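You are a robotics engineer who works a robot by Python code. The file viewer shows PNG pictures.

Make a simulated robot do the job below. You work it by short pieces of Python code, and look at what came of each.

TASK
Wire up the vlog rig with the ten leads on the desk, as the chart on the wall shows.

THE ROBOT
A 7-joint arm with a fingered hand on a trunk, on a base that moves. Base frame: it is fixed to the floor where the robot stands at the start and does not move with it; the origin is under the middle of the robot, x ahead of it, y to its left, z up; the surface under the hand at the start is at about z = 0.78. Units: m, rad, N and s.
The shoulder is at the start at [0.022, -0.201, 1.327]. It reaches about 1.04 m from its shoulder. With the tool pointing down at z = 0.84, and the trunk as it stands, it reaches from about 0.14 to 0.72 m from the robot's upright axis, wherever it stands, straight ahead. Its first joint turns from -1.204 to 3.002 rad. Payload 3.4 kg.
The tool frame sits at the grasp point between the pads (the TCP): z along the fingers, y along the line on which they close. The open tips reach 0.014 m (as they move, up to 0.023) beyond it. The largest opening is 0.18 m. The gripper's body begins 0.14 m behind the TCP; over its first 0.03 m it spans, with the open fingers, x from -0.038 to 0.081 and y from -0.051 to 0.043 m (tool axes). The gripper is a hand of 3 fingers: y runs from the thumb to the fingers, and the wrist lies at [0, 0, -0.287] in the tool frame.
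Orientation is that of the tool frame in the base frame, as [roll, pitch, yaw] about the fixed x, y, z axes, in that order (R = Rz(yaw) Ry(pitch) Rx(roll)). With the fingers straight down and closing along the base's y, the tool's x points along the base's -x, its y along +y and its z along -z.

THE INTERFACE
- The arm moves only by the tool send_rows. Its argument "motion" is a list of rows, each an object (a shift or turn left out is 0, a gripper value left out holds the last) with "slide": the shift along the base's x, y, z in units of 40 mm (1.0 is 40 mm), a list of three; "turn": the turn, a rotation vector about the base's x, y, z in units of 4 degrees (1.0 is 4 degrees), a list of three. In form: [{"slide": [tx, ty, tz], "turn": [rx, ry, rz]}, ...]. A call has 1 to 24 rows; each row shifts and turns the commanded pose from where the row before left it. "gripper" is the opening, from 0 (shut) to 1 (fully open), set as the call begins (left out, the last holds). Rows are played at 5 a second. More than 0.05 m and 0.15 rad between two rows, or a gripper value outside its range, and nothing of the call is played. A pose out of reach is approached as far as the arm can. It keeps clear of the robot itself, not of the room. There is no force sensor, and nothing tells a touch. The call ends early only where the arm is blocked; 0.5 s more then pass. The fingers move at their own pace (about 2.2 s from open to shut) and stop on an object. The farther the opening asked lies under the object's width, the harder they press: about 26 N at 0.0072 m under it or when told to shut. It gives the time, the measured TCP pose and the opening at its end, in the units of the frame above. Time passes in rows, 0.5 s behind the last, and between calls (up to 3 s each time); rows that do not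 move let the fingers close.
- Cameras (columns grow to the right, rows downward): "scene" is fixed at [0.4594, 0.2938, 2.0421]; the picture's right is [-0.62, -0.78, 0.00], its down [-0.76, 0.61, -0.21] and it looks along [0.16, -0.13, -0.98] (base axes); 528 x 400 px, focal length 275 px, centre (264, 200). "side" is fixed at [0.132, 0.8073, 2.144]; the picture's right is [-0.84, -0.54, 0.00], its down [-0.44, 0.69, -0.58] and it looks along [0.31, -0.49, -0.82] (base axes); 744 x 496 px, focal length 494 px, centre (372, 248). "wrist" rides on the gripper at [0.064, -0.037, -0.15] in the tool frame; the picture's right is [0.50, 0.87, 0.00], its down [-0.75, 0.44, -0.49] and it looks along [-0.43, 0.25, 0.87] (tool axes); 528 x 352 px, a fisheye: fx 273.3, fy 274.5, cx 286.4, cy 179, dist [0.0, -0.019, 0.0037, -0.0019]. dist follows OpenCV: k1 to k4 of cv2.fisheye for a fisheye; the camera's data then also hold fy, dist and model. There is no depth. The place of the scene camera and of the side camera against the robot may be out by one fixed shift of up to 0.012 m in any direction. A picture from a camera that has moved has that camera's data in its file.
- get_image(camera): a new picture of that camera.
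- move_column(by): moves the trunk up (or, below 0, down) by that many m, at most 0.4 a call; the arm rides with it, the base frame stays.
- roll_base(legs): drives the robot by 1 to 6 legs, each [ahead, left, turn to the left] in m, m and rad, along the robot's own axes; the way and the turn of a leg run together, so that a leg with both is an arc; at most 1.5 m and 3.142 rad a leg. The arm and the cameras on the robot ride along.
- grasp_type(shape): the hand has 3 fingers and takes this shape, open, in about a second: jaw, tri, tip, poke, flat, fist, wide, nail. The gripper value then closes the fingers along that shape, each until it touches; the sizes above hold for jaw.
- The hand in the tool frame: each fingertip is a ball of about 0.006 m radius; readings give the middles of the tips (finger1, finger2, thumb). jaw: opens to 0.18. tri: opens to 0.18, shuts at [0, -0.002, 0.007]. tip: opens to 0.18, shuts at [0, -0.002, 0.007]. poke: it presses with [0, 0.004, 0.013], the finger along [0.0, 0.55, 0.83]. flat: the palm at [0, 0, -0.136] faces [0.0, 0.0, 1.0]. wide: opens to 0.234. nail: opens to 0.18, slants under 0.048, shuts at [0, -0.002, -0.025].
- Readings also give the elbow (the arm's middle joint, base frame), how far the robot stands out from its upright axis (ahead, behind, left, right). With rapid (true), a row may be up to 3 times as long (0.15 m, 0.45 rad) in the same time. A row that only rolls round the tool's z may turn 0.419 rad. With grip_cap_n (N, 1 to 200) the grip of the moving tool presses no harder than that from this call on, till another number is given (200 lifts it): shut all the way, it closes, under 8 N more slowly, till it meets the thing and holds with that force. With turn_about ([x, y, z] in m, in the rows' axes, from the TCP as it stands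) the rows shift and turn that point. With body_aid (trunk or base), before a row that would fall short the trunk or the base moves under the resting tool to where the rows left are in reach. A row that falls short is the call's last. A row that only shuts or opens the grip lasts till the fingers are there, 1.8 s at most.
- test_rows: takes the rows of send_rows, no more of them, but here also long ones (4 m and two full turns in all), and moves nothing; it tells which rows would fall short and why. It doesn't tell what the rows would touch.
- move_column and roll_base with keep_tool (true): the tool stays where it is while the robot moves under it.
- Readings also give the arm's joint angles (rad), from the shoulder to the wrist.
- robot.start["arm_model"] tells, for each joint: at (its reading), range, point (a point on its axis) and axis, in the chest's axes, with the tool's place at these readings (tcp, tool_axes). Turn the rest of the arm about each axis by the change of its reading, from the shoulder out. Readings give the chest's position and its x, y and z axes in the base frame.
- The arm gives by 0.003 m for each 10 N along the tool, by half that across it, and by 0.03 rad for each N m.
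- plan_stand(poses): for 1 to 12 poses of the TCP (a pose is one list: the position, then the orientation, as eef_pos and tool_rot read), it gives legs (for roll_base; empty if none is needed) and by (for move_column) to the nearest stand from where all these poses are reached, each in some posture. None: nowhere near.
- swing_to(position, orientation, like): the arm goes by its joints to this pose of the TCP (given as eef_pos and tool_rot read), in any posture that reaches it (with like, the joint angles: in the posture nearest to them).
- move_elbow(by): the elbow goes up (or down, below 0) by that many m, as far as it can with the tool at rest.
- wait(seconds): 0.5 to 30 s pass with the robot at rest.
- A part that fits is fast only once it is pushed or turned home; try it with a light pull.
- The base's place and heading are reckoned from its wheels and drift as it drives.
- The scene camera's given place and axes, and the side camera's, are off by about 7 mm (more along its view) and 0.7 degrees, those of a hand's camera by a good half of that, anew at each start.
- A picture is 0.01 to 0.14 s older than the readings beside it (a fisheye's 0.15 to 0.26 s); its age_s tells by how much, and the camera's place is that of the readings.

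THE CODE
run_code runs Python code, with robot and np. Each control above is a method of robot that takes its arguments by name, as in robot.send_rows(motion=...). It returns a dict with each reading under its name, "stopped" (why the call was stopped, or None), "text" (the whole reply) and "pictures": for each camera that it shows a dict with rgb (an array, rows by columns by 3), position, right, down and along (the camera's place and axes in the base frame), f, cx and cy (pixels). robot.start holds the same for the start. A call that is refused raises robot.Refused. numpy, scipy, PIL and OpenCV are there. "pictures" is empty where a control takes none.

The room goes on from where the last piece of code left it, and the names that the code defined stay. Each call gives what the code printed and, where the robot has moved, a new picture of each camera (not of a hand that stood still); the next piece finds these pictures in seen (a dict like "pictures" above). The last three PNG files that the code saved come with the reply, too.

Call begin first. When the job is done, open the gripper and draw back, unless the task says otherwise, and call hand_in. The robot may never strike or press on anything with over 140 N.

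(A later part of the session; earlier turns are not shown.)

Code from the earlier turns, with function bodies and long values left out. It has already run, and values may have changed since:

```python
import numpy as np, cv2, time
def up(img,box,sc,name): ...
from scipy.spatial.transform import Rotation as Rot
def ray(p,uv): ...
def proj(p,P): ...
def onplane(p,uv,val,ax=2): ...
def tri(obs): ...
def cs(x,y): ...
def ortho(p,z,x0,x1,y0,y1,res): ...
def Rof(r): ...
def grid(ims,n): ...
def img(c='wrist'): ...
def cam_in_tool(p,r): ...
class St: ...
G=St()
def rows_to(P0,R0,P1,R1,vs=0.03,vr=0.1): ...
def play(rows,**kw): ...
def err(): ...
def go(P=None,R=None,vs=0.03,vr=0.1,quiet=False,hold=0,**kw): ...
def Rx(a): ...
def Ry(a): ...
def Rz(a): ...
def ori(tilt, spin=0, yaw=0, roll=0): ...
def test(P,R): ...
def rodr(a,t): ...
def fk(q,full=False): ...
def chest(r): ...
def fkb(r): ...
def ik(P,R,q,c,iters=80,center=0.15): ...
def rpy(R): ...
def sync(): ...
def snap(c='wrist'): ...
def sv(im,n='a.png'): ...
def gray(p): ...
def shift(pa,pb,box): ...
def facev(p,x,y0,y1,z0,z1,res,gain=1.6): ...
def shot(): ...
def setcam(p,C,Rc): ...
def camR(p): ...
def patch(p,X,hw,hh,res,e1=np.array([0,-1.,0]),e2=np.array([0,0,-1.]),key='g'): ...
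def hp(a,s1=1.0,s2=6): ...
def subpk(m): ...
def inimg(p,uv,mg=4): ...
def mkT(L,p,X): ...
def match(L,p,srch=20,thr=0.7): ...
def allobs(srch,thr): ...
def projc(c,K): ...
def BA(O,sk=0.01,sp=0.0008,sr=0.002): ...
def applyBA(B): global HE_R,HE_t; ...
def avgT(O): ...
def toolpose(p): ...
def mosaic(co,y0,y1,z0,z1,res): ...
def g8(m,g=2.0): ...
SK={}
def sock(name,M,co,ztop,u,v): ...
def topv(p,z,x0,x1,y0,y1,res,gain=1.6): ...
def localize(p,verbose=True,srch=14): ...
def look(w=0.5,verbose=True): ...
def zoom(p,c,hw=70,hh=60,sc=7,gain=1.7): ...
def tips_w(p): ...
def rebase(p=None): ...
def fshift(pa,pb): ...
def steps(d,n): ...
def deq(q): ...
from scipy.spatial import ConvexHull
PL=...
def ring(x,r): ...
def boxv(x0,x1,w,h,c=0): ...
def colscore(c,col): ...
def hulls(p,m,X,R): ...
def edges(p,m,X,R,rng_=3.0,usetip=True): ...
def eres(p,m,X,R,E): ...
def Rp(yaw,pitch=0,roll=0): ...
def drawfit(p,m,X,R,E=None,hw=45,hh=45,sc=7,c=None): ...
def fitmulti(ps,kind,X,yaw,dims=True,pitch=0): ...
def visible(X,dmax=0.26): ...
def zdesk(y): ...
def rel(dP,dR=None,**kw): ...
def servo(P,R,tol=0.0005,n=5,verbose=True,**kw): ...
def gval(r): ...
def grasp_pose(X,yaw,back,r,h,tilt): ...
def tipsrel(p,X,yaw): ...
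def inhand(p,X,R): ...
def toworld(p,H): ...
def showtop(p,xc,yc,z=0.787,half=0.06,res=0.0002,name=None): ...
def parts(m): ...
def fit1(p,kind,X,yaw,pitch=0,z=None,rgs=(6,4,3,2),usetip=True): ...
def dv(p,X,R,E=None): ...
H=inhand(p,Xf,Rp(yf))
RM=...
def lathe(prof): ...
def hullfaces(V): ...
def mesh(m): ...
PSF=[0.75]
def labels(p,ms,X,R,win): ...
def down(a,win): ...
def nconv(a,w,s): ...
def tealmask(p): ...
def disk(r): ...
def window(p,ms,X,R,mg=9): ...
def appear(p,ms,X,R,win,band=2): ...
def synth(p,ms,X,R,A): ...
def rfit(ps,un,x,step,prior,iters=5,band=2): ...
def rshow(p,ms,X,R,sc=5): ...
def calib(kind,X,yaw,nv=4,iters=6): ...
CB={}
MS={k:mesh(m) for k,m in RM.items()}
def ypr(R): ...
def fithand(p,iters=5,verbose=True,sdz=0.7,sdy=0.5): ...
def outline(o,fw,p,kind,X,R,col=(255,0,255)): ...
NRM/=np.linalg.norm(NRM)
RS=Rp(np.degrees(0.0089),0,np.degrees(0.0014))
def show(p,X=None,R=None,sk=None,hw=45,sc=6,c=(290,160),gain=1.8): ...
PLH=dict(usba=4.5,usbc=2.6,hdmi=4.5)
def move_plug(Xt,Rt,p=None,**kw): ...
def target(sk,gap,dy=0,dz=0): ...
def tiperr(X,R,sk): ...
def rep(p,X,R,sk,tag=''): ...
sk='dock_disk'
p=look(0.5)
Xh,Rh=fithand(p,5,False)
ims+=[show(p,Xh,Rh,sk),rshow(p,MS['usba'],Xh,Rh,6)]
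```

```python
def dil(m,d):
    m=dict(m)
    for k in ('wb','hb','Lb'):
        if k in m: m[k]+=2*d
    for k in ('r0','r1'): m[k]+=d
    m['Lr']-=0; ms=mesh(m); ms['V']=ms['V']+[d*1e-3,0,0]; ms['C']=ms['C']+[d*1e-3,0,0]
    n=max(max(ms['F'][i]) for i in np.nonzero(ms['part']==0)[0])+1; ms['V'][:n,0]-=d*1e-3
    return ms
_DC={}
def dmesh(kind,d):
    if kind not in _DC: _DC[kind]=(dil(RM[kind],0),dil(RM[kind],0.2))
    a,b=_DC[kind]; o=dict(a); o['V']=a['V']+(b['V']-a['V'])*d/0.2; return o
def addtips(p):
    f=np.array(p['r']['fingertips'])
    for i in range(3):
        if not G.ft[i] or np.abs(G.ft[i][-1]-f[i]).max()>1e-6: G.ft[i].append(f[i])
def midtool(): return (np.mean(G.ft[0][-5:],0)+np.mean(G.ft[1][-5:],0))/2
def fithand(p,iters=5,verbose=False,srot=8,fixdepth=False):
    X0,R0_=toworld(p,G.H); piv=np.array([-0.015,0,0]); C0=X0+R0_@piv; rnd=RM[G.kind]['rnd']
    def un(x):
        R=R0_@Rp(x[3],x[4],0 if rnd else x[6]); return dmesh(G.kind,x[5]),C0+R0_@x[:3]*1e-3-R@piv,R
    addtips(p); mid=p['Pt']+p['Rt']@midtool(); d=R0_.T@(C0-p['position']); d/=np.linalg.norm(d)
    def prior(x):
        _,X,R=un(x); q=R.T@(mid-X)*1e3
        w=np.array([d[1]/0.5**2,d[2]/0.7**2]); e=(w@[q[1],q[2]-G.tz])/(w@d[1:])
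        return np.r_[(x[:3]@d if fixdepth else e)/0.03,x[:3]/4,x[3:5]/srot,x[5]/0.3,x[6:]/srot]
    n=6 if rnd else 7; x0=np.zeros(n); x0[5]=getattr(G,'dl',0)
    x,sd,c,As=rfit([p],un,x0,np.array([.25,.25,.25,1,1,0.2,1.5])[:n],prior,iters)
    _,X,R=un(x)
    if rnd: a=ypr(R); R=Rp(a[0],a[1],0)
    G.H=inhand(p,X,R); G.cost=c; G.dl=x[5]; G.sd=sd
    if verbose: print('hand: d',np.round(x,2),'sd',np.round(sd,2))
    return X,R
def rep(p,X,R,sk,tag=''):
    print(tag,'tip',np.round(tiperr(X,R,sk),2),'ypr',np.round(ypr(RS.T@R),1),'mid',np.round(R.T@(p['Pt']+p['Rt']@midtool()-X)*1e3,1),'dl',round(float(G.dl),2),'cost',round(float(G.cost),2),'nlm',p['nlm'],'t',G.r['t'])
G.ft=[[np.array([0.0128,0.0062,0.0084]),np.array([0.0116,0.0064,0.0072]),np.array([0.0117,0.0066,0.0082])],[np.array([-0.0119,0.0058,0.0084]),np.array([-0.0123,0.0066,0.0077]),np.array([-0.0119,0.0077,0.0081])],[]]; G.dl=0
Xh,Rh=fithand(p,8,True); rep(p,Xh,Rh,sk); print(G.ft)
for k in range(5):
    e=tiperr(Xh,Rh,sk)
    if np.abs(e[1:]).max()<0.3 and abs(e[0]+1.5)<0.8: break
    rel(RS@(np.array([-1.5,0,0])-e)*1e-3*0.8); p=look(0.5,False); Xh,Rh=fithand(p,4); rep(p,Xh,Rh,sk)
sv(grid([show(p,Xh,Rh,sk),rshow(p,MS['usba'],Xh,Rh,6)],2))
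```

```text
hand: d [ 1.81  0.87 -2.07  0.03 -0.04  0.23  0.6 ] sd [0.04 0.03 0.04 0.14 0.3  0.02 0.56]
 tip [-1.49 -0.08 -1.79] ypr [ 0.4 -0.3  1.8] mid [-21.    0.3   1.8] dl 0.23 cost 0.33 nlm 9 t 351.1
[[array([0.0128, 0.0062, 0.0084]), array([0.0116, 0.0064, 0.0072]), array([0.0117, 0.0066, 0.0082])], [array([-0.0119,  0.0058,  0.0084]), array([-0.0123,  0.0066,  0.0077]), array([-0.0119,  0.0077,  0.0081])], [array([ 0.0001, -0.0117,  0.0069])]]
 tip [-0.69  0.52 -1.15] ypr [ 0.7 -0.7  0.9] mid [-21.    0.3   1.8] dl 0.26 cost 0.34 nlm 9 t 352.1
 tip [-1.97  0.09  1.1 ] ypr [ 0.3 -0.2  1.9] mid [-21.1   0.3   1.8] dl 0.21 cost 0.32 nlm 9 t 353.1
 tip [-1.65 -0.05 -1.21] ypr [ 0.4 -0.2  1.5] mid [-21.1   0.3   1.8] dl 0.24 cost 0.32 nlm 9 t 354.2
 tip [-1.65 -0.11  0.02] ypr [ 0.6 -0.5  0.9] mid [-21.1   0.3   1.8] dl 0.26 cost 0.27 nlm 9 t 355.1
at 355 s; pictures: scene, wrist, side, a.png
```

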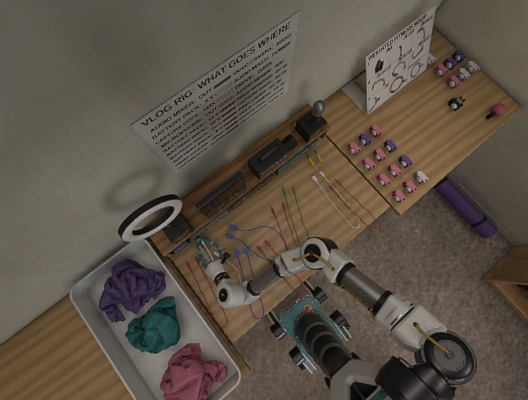

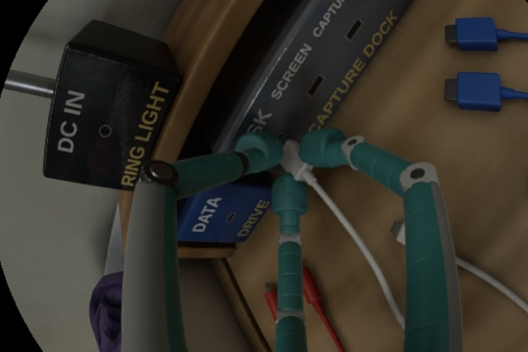

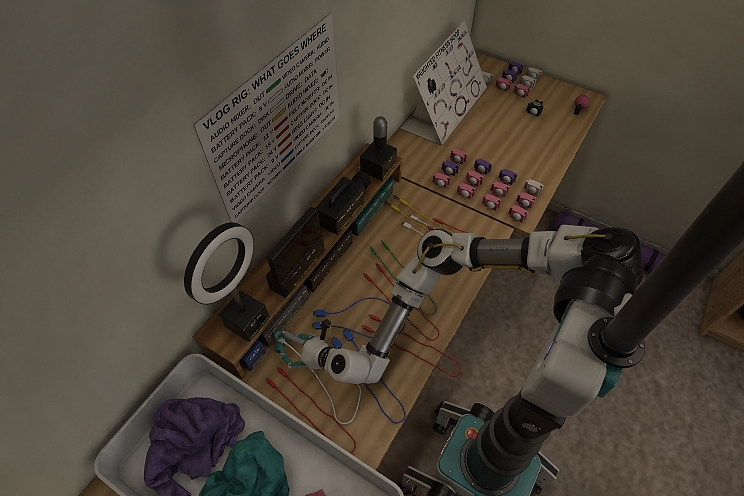

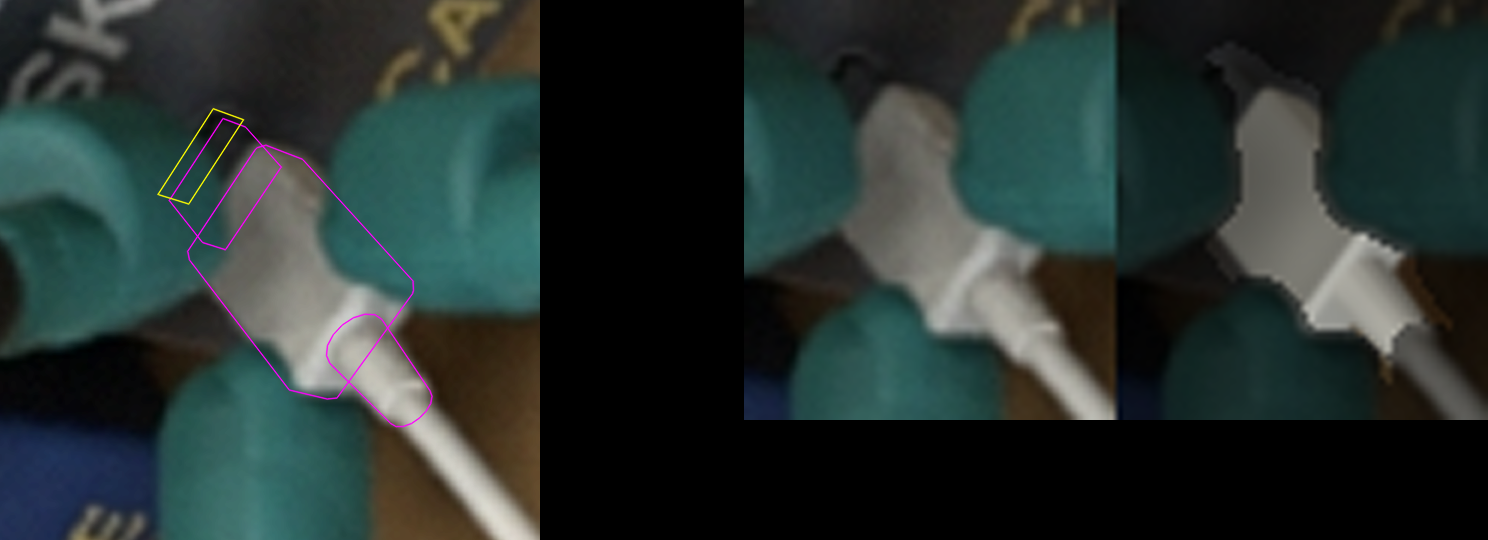

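```python
Href=G.H; ims=[]
def slip(p,X,R):
    X0,R0_=toworld(p,Href); Lt=RM[G.kind]['Lt']*1e-3
    return RS.T@(X+R[:,0]*Lt-X0-R0_[:,0]*Lt)*1e3
for k in range(6):
    X0,R0_=toworld(G.p,Href); e=tiperr(X0,R0_,sk)
    rel(RS@np.array([1.5,-0.5*e[1],-0.5*e[2]])*1e-3); p=look(0.5,False); Xh,Rh=fithand(p,4,fixdepth=True); rep(p,Xh,Rh,sk,str(np.round(slip(p,Xh,Rh),2)))
    ims.append(show(p,Xh,Rh,sk))
    if np.linalg.norm(slip(p,Xh,Rh))>1.5: break
sv(grid(ims,3))
```

```text
[0.   0.02 0.13] tip [-0.86  0.12  0.18] ypr [ 0.5 -0.3  1.2] mid [-21.1   0.3   1.8] dl 0.25 cost 0.3 nlm 9 t 356.2
[-0.19 -0.13 -0.65] tip [ 0.57 -0.22 -0.86] ypr [ 0.2 -1.7  2.3] mid [-21.    0.3   1.8] dl 0.28 cost 0.3 nlm 9 t 357.2
[-0.3  -0.26 -1.08] tip [ 0.95  0.   -1.3 ] ypr [-0.1 -2.4  1.3] mid [-20.9   0.3   1.9] dl 0.3 cost 0.3 nlm 9 t 358.1
[-0.58  0.01 -1.74] tip [ 1.69  0.37 -1.11] ypr [ 0.5 -3.6  2. ] mid [-20.7   0.5   1.9] dl 0.27 cost 0.31 nlm 9 t 359.1
at 359 s; pictures: scene, wrist, side, a.png
```

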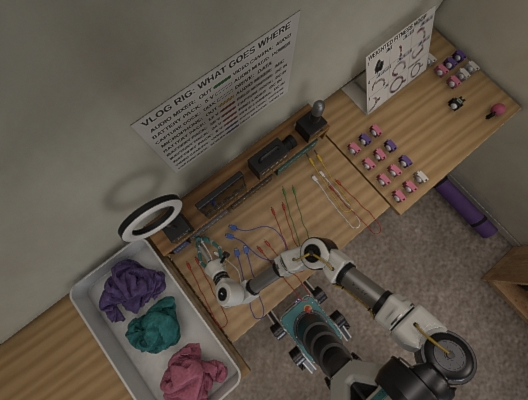

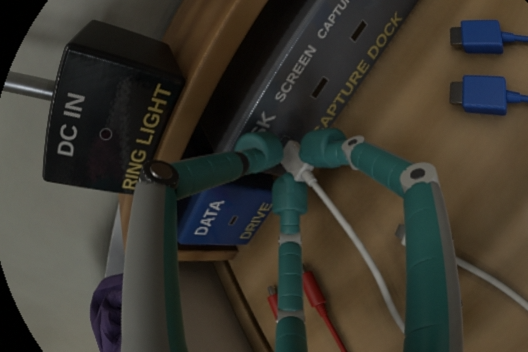

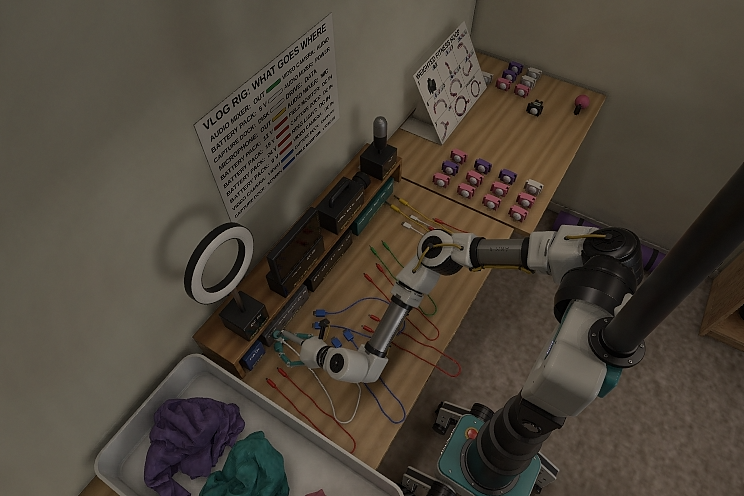

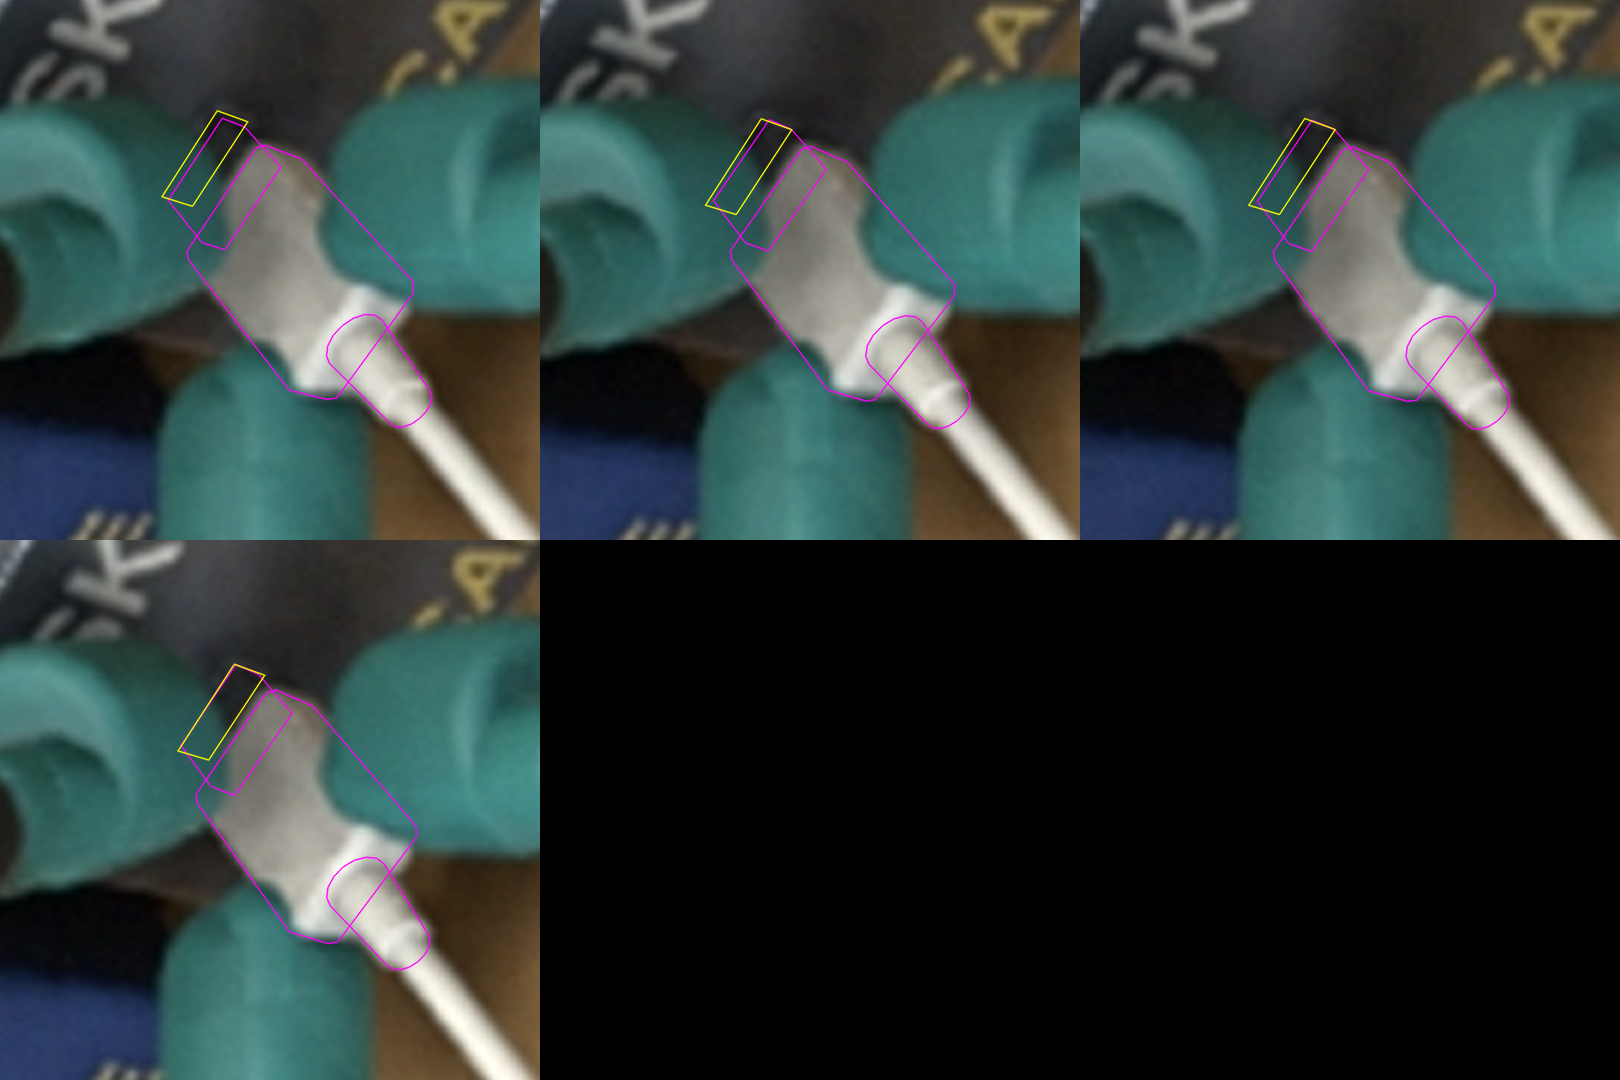

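```python
def atface(p,X,R,sk):
    T=X+R[:,0]*RM[G.kind]['Lt']*1e-3; d=RS.T@(T-p['position']); e=tiperr(X,R,sk)
    return e-d/d[0]*e[0]
ims=[]
for k in range(2):
    rel(RS@np.array([-2.2,0,0])*1e-3); p=look(0.5,False); Xh,Rh=fithand(p,4,fixdepth=True); rep(p,Xh,Rh,sk,str(np.round(slip(p,Xh,Rh),2))); print(G.r['fingertips'])
    ims.append(show(p,Xh,Rh,sk,gain=3))
sv(grid(ims,3))
```

```text
[-0.26 -0.28 -1.09] tip [ 0.65  0.08 -0.69] ypr [-0.  -2.5  1.3] mid [-20.9   0.4   1.7] dl 0.24 cost 0.29 nlm 9 t 360.6
[[0.0122, 0.0069, 0.0083], [-0.0119, 0.0077, 0.0081], [0.0001, -0.0117, 0.0069]]
[ 0.04 -0.12  0.14] tip [-0.74  0.21  1.53] ypr [ 0.3 -0.2  1.2] mid [-21.1   0.4   1.7] dl 0.23 cost 0.25 nlm 9 t 361.6
[[0.0122, 0.0069, 0.0083], [-0.0119, 0.0077, 0.0081], [0.0001, -0.0117, 0.0069]]
at 362 s; pictures: scene, wrist, side, a.png
```

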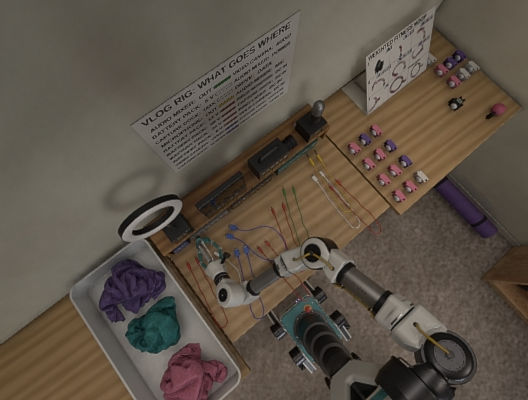

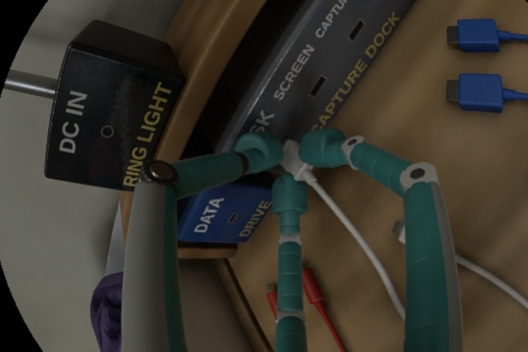

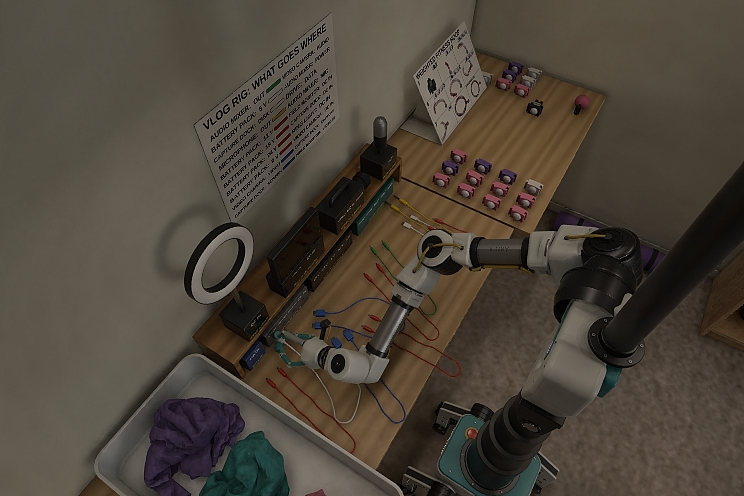

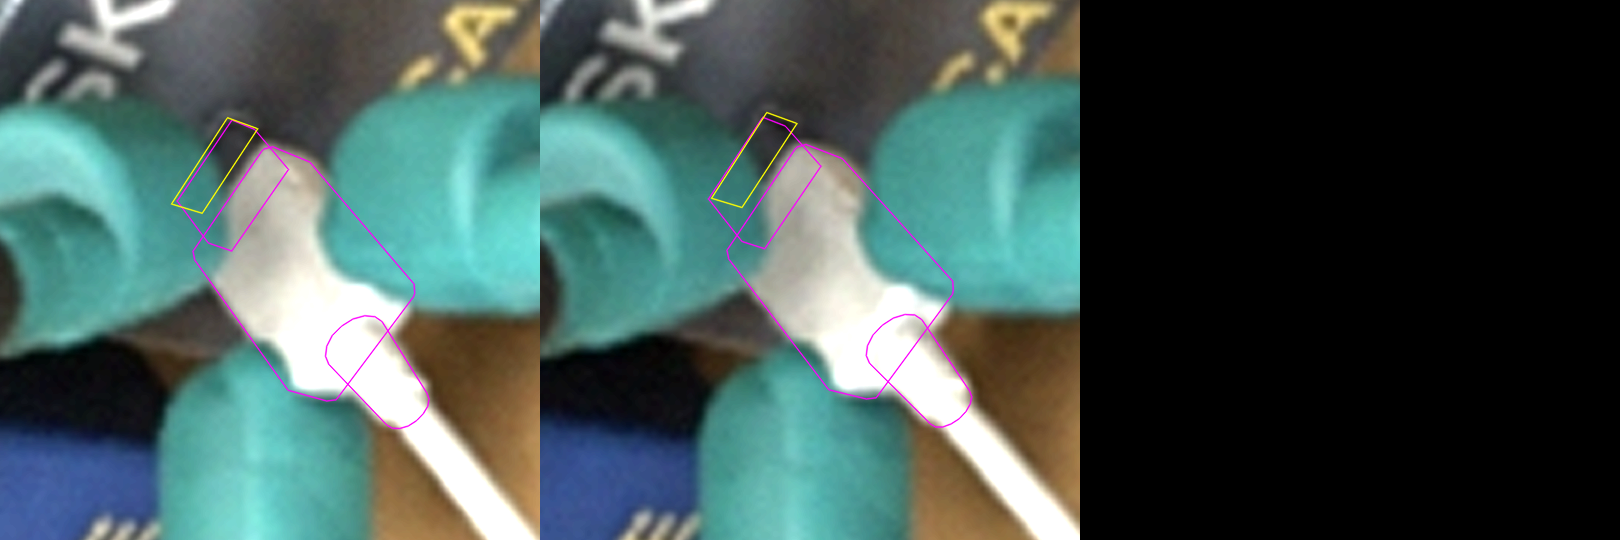

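```python
def align(sk,goal,tol=0.35,n=8,fit=False):
    for k in range(n):
        p=G.p; X0,R0_=toworld(p,G.H); e=tiperr(X0,R0_,sk)-goal
        if np.abs(e[1:]).max()<tol and abs(e[0])<0.9: break
        rel(-RS@e*1e-3*(0.9 if np.linalg.norm(e)>2 else 0.55)); p=look(0.5,False)
    return k
Href=G.H
print(align(sk,np.array([-1.5,0,-1.0])),tiperr(*toworld(G.p,Href),sk))
ims=[]; P0=G.P.copy(); A0=G.p['Pt'].copy()
for k in range(6):
    X0,R0_=toworld(G.p,Href); e=tiperr(X0,R0_,sk)-[0,0,-1.0]
    rel(RS@np.array([1.7,-0.4*e[1],-0.4*e[2]])*1e-3); p=look(0.5,False); Xh,Rh=fithand(p,4,fixdepth=True); rep(p,Xh,Rh,sk,str(np.round(slip(p,Xh,Rh),2))+' lag'+str(np.round((p['Pt']-A0-G.P+P0)*1e3,1)))
    ims.append(show(p,Xh,Rh,sk))
    if np.linalg.norm(slip(p,Xh,Rh))>2: break
print(G.r['fingertips'])
sv(grid(ims,3))
```

```text
4 [-0.8634  0.1287 -0.748 ]
[-0.02 -0.06 -0.07] lag[-0.2  0.  -0. ] tip [ 0.57  0.02 -0.94] ypr [ 0.1 -0.3  2.8] mid [-21.1   0.5   1.7] dl 0.22 cost 0.28 nlm 9 t 366.9
[-0.16  0.03 -0.25] lag[-1.   0.1  0. ] tip [ 1.36  0.21 -1.12] ypr [ 0.3 -0.6  2.5] mid [-21.    0.4   1.7] dl 0.26 cost 0.32 nlm 9 t 367.9
[-0.24  0.27  0.07] lag[-1.8  0.1 -0.7] tip [ 2.24  0.43 -1.55] ypr [0.5 0.2 1.5] mid [-21.1   0.4   1.8] dl 0.24 cost 0.27 nlm 9 t 368.9
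[-0.33  0.31  0.02] lag[-3.   0.3 -0.7] tip [ 2.64  0.58 -1.47] ypr [0.5 0.2 1.3] mid [-21.    0.3   1.8] dl 0.22 cost 0.32 nlm 9 t 369.7
[-0.71  0.24 -0.68] lag[-3.7  0.6 -0.5] tip [ 3.19  0.75 -1.8 ] ypr [ 0.1 -0.9  2.3] mid [-20.6   0.3   2. ] dl 0.27 cost 0.28 nlm 9 t 370.7
[-0.85  0.27 -0.74] lag[-3.9  1.1 -0.8] tip [ 4.54  1.07 -2.16] ypr [ 0.3 -0.8  1.7] mid [-20.5   0.3   2.2] dl 0.29 cost 0.33 nlm 9 t 371.8
[[0.0111, 0.0067, 0.0079], [-0.0124, 0.0078, 0.0075], [0.0001, -0.0117, 0.0069]]
at 372 s; pictures: scene, wrist, side, a.png
```

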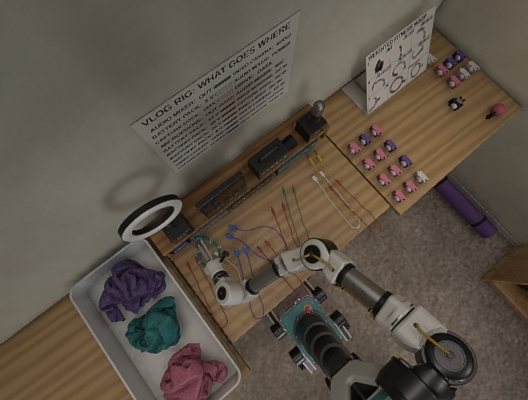

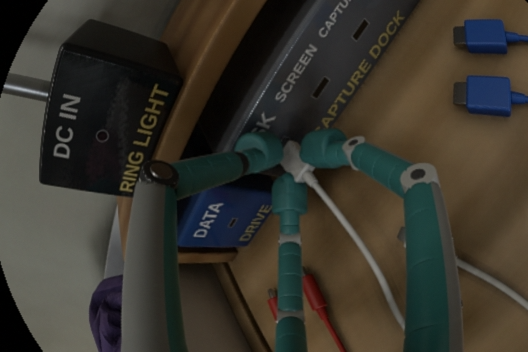

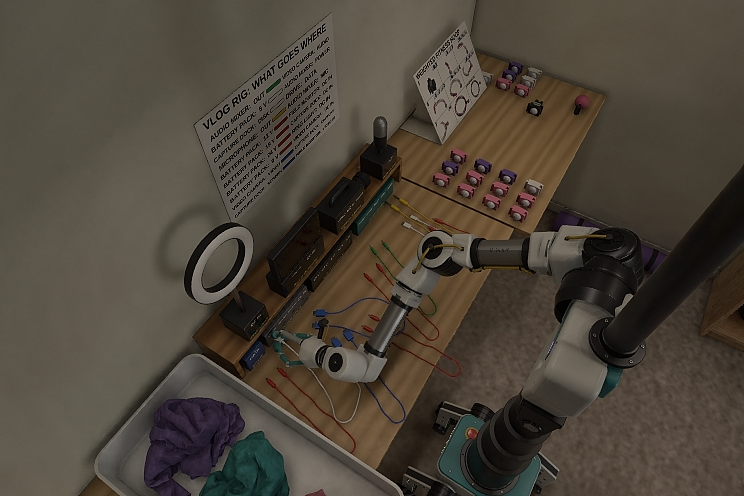

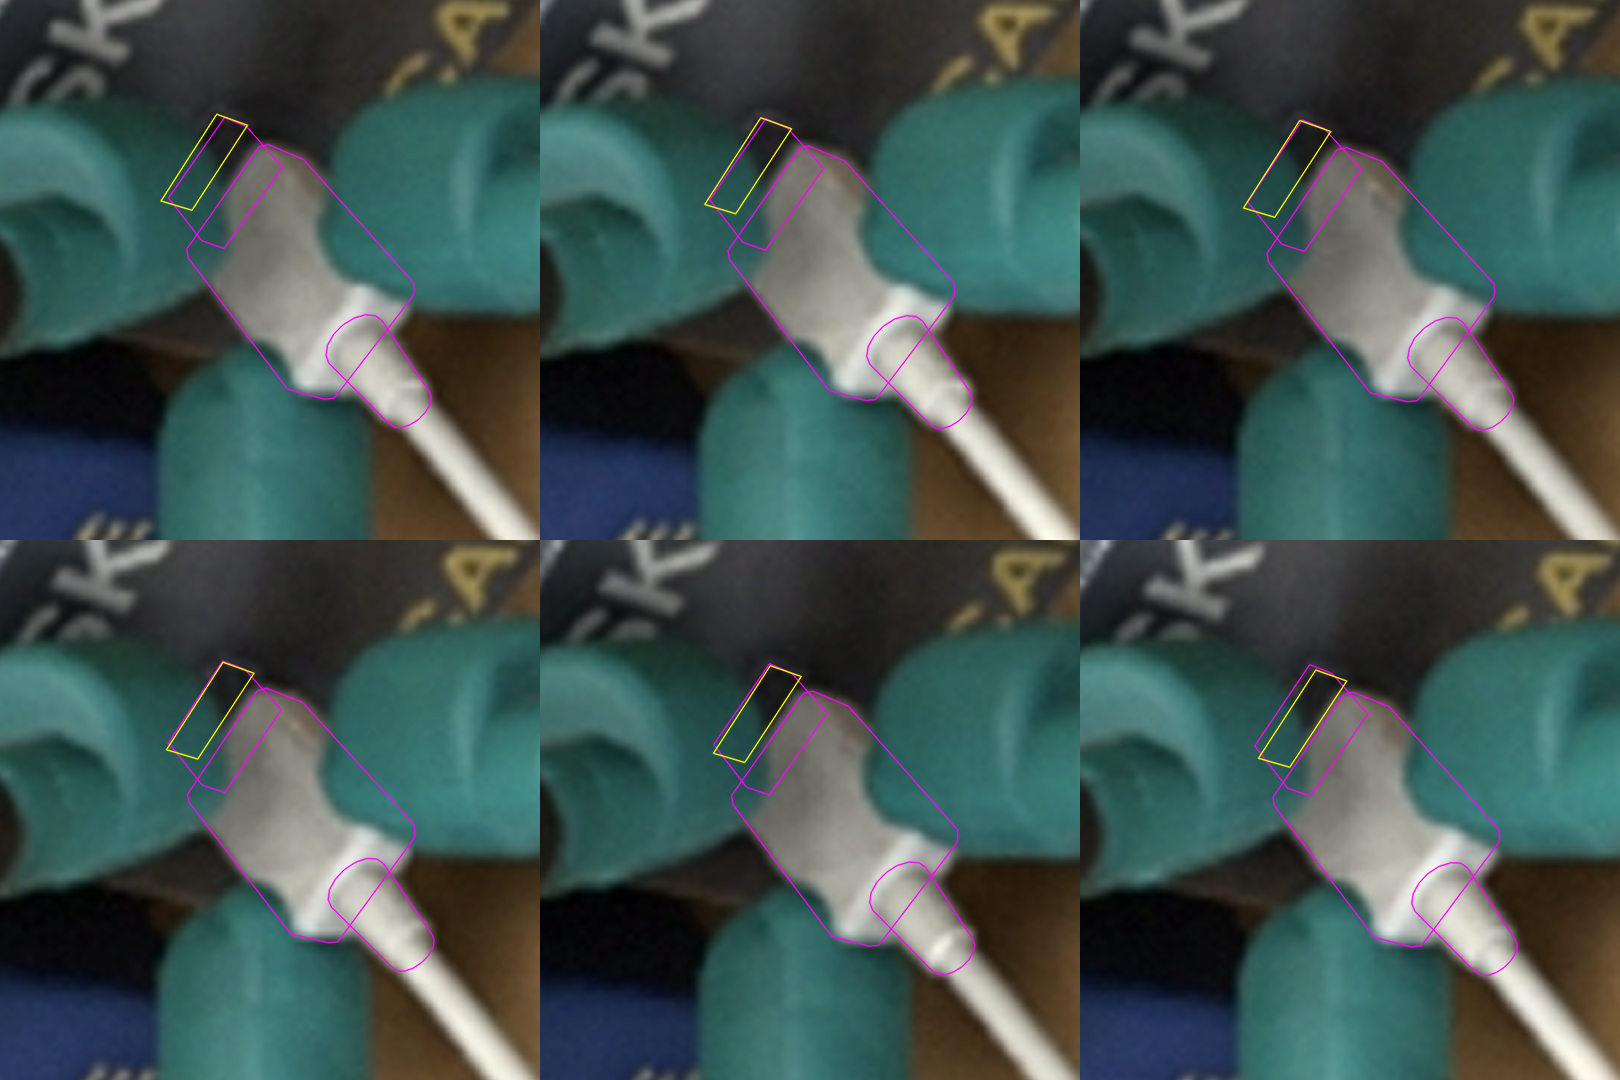

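```python
def oncenter(p,X,R,sk):
    T=X+R[:,0]*RM[G.kind]['Lt']*1e-3; d=RS.T@(T-p['position']); d/=np.linalg.norm(d); e=tiperr(X,R,sk)
    lam=(e[1:]@d[1:])/(d[1:]@d[1:]); return np.r_[e-lam*d,lam]
ims=[]
for k in range(6):
    rel(RS@np.array([1.5,0,0.2])*1e-3); p=look(0.5,False); Xh,Rh=fithand(p,4,fixdepth=True); lag=(p['Pt']-A0-G.P+P0)*1e3
    rep(p,Xh,Rh,sk,str(np.round(slip(p,Xh,Rh),2))+' lag'+str(np.round(lag,1))+' oc'+str(np.round(oncenter(p,Xh,Rh,sk),1))); print(G.r['fingertips'],np.round(np.degrees(Rot.from_matrix(p['Rt']@G.R.T).as_rotvec()),2))
    ims.append(show(p,Xh,Rh,sk))
    if np.linalg.norm(slip(p,Xh,Rh))>3 or lag[0]<-6.5: break
sv(grid(ims,3))
```

```text
[-0.83 -0.25 -0.47] lag[-4.7  1.7 -1.2] oc[2.9 0.2 0.1 3.4] tip [ 5.22  1.16 -2.15] ypr [-0.4  0.   2. ] mid [-20.5   0.5   2.4] dl 0.33 cost 0.29 nlm 9 t 373.0
[[0.0116, 0.0068, 0.0087], [-0.0108, 0.0071, 0.0066], [0.0001, -0.0117, 0.0069]] [-0.29  0.34 -0.01]
[-0.86 -0.27 -0.16] lag[-5.7  1.8 -1.8] oc[3.3 0.2 0.1 3.5] tip [ 5.73  1.2  -2.19] ypr [-0.2  0.8  3.1] mid [-20.4   0.5   2.4] dl 0.31 cost 0.31 nlm 9 t 374.0
[[0.0117, 0.0074, 0.0085], [-0.0108, 0.0071, 0.0066], [0.0001, -0.0117, 0.0069]] [-0.28  0.37  0.02]
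[-0.87 -0.26  0.09] lag[-5.8  1.5 -1.9] oc[5.  0.2 0.1 3. ] tip [ 7.07  1.03 -1.9 ] ypr [-0.4  1.3  4.1] mid [-20.4   0.4   2.4] dl 0.27 cost 0.27 nlm 9 t 375.0
[[0.0117, 0.0074, 0.0085], [-0.0108, 0.0071, 0.0066], [0.0001, -0.0117, 0.0069]] [-0.26  0.35  0.05]
[-0.73 -0.    0.23] lag[-5.   1.2 -2.2] oc[7.6 0.1 0.  2.9] tip [ 9.57  0.94 -1.82] ypr [0.2 1.4 2.3] mid [-20.5   0.4   2.3] dl 0.28 cost 0.25 nlm 9 t 376.1
[[0.0117, 0.0074, 0.0085], [-0.0108, 0.0071, 0.0066], [0.0001, -0.0117, 0.0069]] [-0.28  0.33  0.04]
[-0.76  0.28  0.03] lag[-6.1  1.1 -2.2] oc[8.  0.3 0.1 2.9] tip [ 9.98  1.1  -1.75] ypr [0.8 1.  1.3] mid [-20.5   0.4   2.3] dl 0.28 cost 0.29 nlm 9 t 376.9
[[0.0117, 0.0074, 0.0085], [-0.0108, 0.0071, 0.0066], [0.0001, -0.0117, 0.0069]] [-0.28  0.31  0.06]
[-0.96  0.36 -0.39] lag[-7.1  1.1 -2.1] oc[7.9 0.3 0.1 3.2] tip [10.2   1.22 -2.  ] ypr [0.9 0.2 2.1] mid [-20.5   0.5   2.4] dl 0.31 cost 0.29 nlm 9 t 377.9
[[0.0111, 0.0069, 0.0068], [-0.0108, 0.0071, 0.0066], [0.0001, -0.0117, 0.0069]] [-0.29  0.37  0.1 ]
at 378 s; pictures: scene, wrist, side, a.png
```

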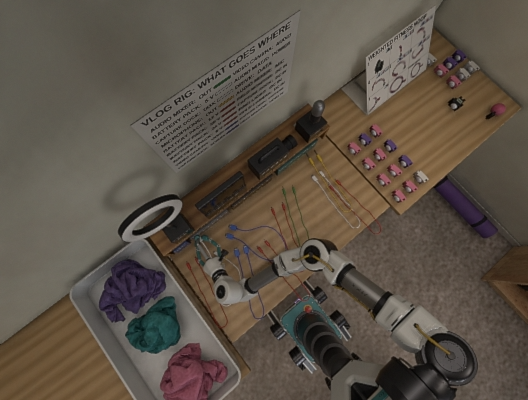

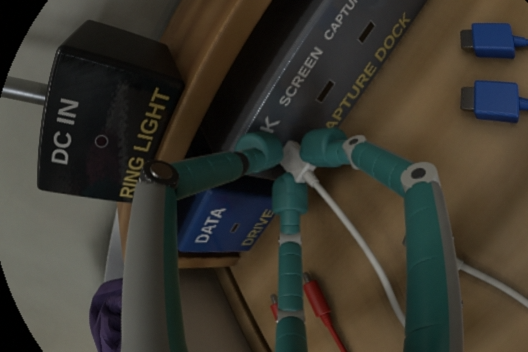

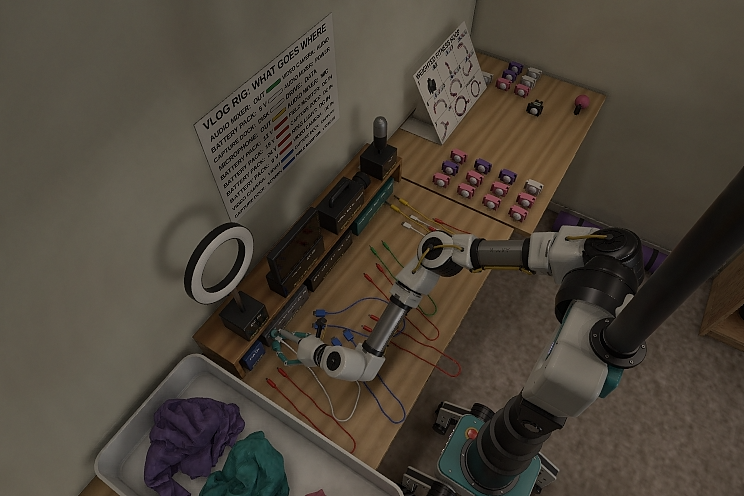

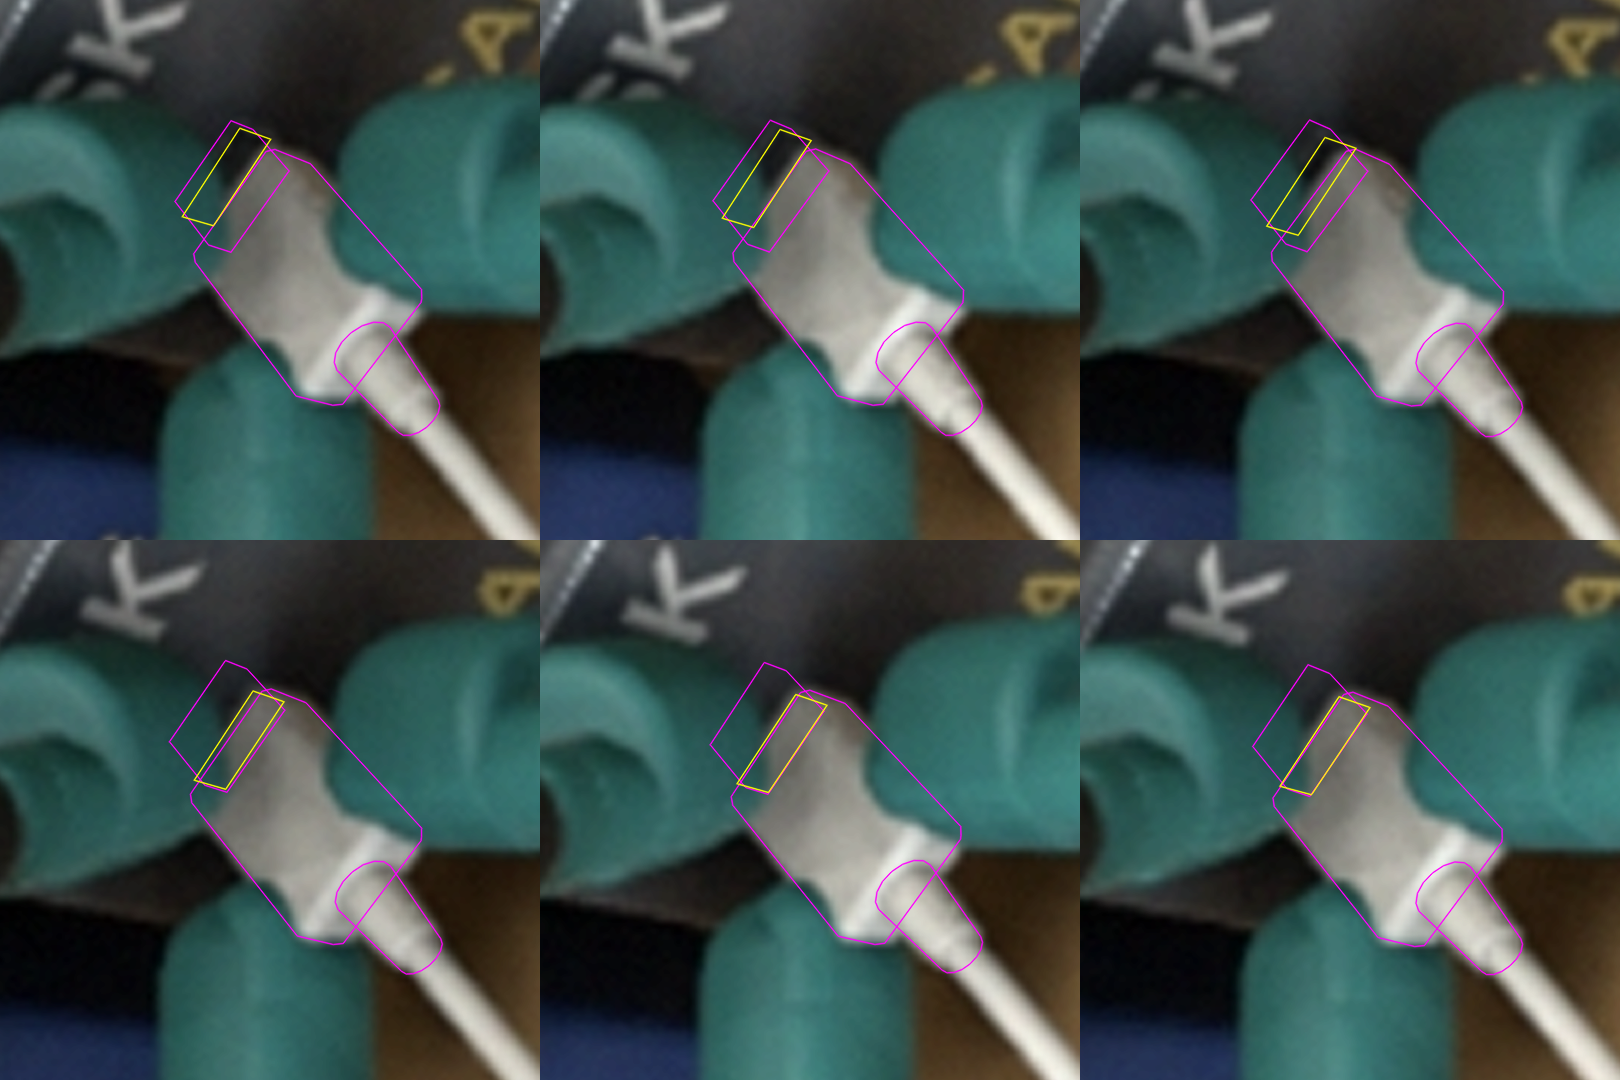

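```python
for dx in [2.0,-4.0,-4.0]:
    rel(RS@np.array([dx,0,0])*1e-3); p=look(0.5,False); Xh,Rh=fithand(p,4,fixdepth=True); lag=(p['Pt']-A0-G.P+P0)*1e3
    rep(p,Xh,Rh,sk,str(np.round(slip(p,Xh,Rh),2))+' lag'+str(np.round(lag,1))+' oc'+str(np.round(oncenter(p,Xh,Rh,sk),1)))
rel([0,0,0],gripper=gval(0.022),hold=1); p=look(0.5,False); print('lag after opening',np.round((p['Pt']-A0-G.P+P0)*1e3,1)); ps=[p]
rel([-0.02,0,0.02],vs=0.01); ps.append(look(0.5,False))
rel([-0.01,0.06,0.02],gripper=0.5); ps.append(look(0.5,False))
def seatfit(ps,kind,sk,iters=7):
    rnd=RM[kind]['rnd']
    def un(x): return dmesh(kind,x[5]),SK[sk]+RS@x[:3]*1e-3,RS@Rp(x[3],x[4],x[6])
    x0=np.array([-0.7,0,0,0,0,0.1,0]); x,sd,c,As=rfit(ps,un,x0,np.array([.25,.25,.25,1,1,.2,1.5]),lambda x:(x-x0)/np.array([4,.3,.3,4,4,.2,0.01 if rnd else 4]),iters)
    print(sk,'body front (gap,y,z)',np.round(x[:3],2),'ypr',np.round(x[[3,4,6]],1),'dl',round(x[5],2),'cost',round(float(c),2))
    return x,un(x)
x,cur=seatfit(ps,'usba',sk)
sv(grid([show(q,cur[1],cur[2],sk,c=proj(q,cur[1]-0.012*NRM)[0],gain=2.5) for q in ps],3))
```

```text
[-1.26  0.39 -1.1 ] lag[-8.5  1.3 -1.8] oc[7.8 0.3 0.1 3.9] tip [10.48  1.47 -2.44] ypr [ 1.2 -0.9  1.1] mid [-20.2   0.5   2.6] dl 0.31 cost 0.31 nlm 9 t 379.0
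[-1.09  0.34 -1.13] lag[-5.1  1.1 -1.5] oc[7.8 0.3 0.1 3.3] tip [10.08  1.22 -2.04] ypr [ 1.  -1.2  1.3] mid [-20.3   0.4   2.3] dl 0.31 cost 0.34 nlm 9 t 380.2
[-0.57  0.86 -0.91] lag[-2.3  0.5 -1.6] oc[7.4 0.2 0.1 2.9] tip [ 9.45  1.07 -1.83] ypr [ 1.7 -1.9  1.5] mid [-21.1   0.3   1.7] dl 0.34 cost 0.33 nlm 9 t 381.3
lag after opening [-1.7 -0.4 -1.7]
dock_disk body front (gap,y,z) [-1.39  0.17 -0.29] ypr [ 3.4  0.1 -0.9] dl 0.2 cost 0.25
at 387 s; pictures: scene, wrist, side, a.png
```

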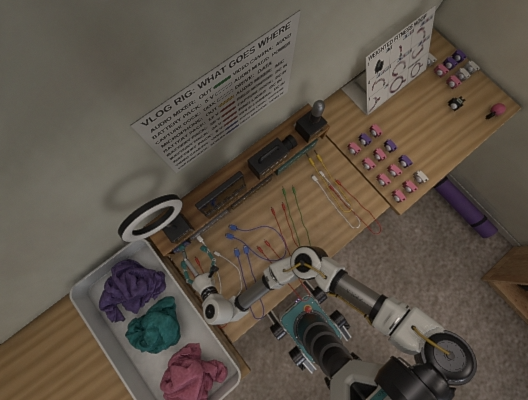

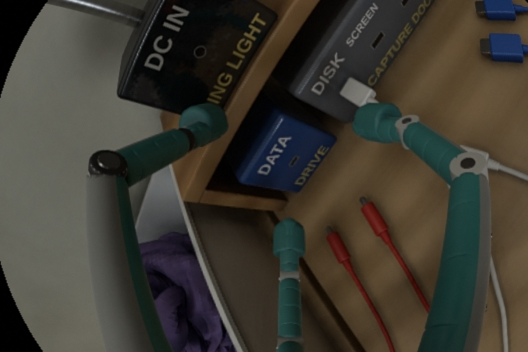

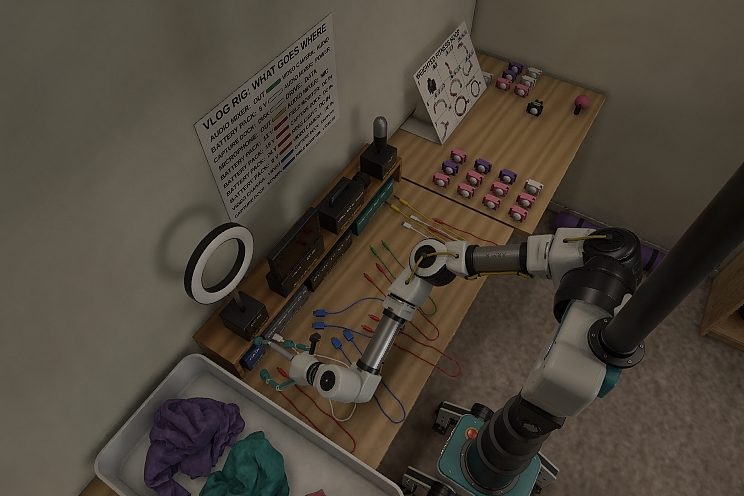

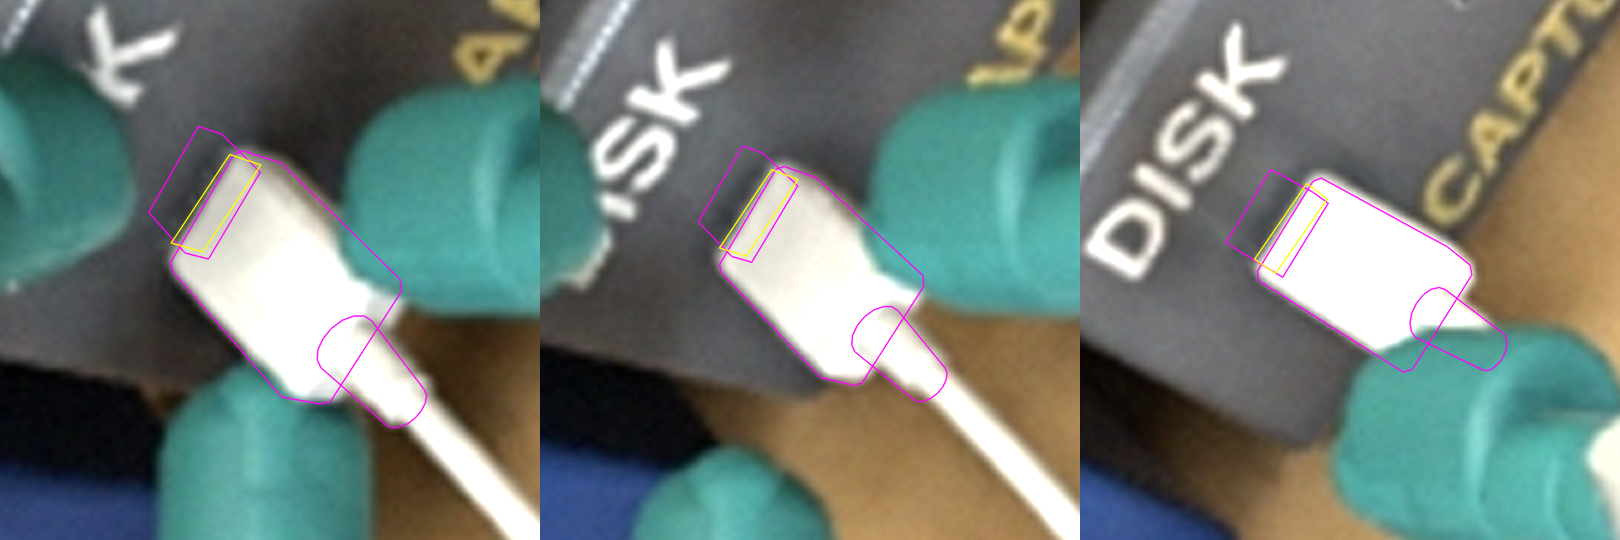

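```python
DONE={'dock_disk':'usba'}
def findplug(p,kind,X,yaw,iters=5,coarse=True):
    if coarse: X,yaw,E=fit1(p,kind,X,yaw)
    X=np.array(X,float); x0=np.array([X[0]*1e3,X[1]*1e3,yaw,0.1]); z=zdesk(X[1])+PL[kind]['hc']*1e-3
    un=lambda x:(dmesh(kind,x[3]),np.array([x[0]*1e-3,x[1]*1e-3,z]),Rp(x[2]))
    x,sd,c,_=rfit([p],un,x0,np.array([.25,.25,1,.2]),lambda x:(x-x0)/[3,3,5,0.2],iters); G.cost=c; G.dl=x[3]
    return un(x)[1],x[2]
def hover(kind,X,yaw,tilt,back,ro,via=0.88):
    G.kind=kind; rebase()
    rc=(PL[kind]['W']/2+0.0045*1e3)/0.866*1e-3
    P,R=grasp_pose(X,yaw,back,rc,0.03,tilt)
    if via:
        if G.P[2]<via-0.005: go([min(G.P[0],0.64),G.P[1],via],quiet=True,vs=0.02)
        go([P[0],P[1],via],R,quiet=True,gripper=gval(ro))
    go(P,R,quiet=True,vs=0.02,gripper=gval(ro)); p=look(0.5,False)
    X,yaw=findplug(p,kind,X,yaw); print('found',np.round(X*1e3,1),round(yaw,1),'cost',round(float(G.cost),2),'nlm',p['nlm'],np.round(p['sd'],2),G.r['joint angles'])
    return X,yaw
rel([-0.03,0,0.03],gripper=0.2)
G.p=look(0.5,False)
X,yaw=hover('dc',[0.595,0.05,0.787],-23,55,0.020,0.017)
sv(grid([show(G.p,X,Rp(yaw),c=(300,170)),showtop(G.p,0.59,0.06,res=0.00022)],2))
```

```text
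found [593.2  48.6 786.6] -24.1 cost 0.13 nlm 15 [0.11 0.1  0.13] [1.084, 0.742, -2.131, 1.899, -0.093, -1.475, -0.867]
at 394 s; pictures: scene, wrist, side, a.png
```

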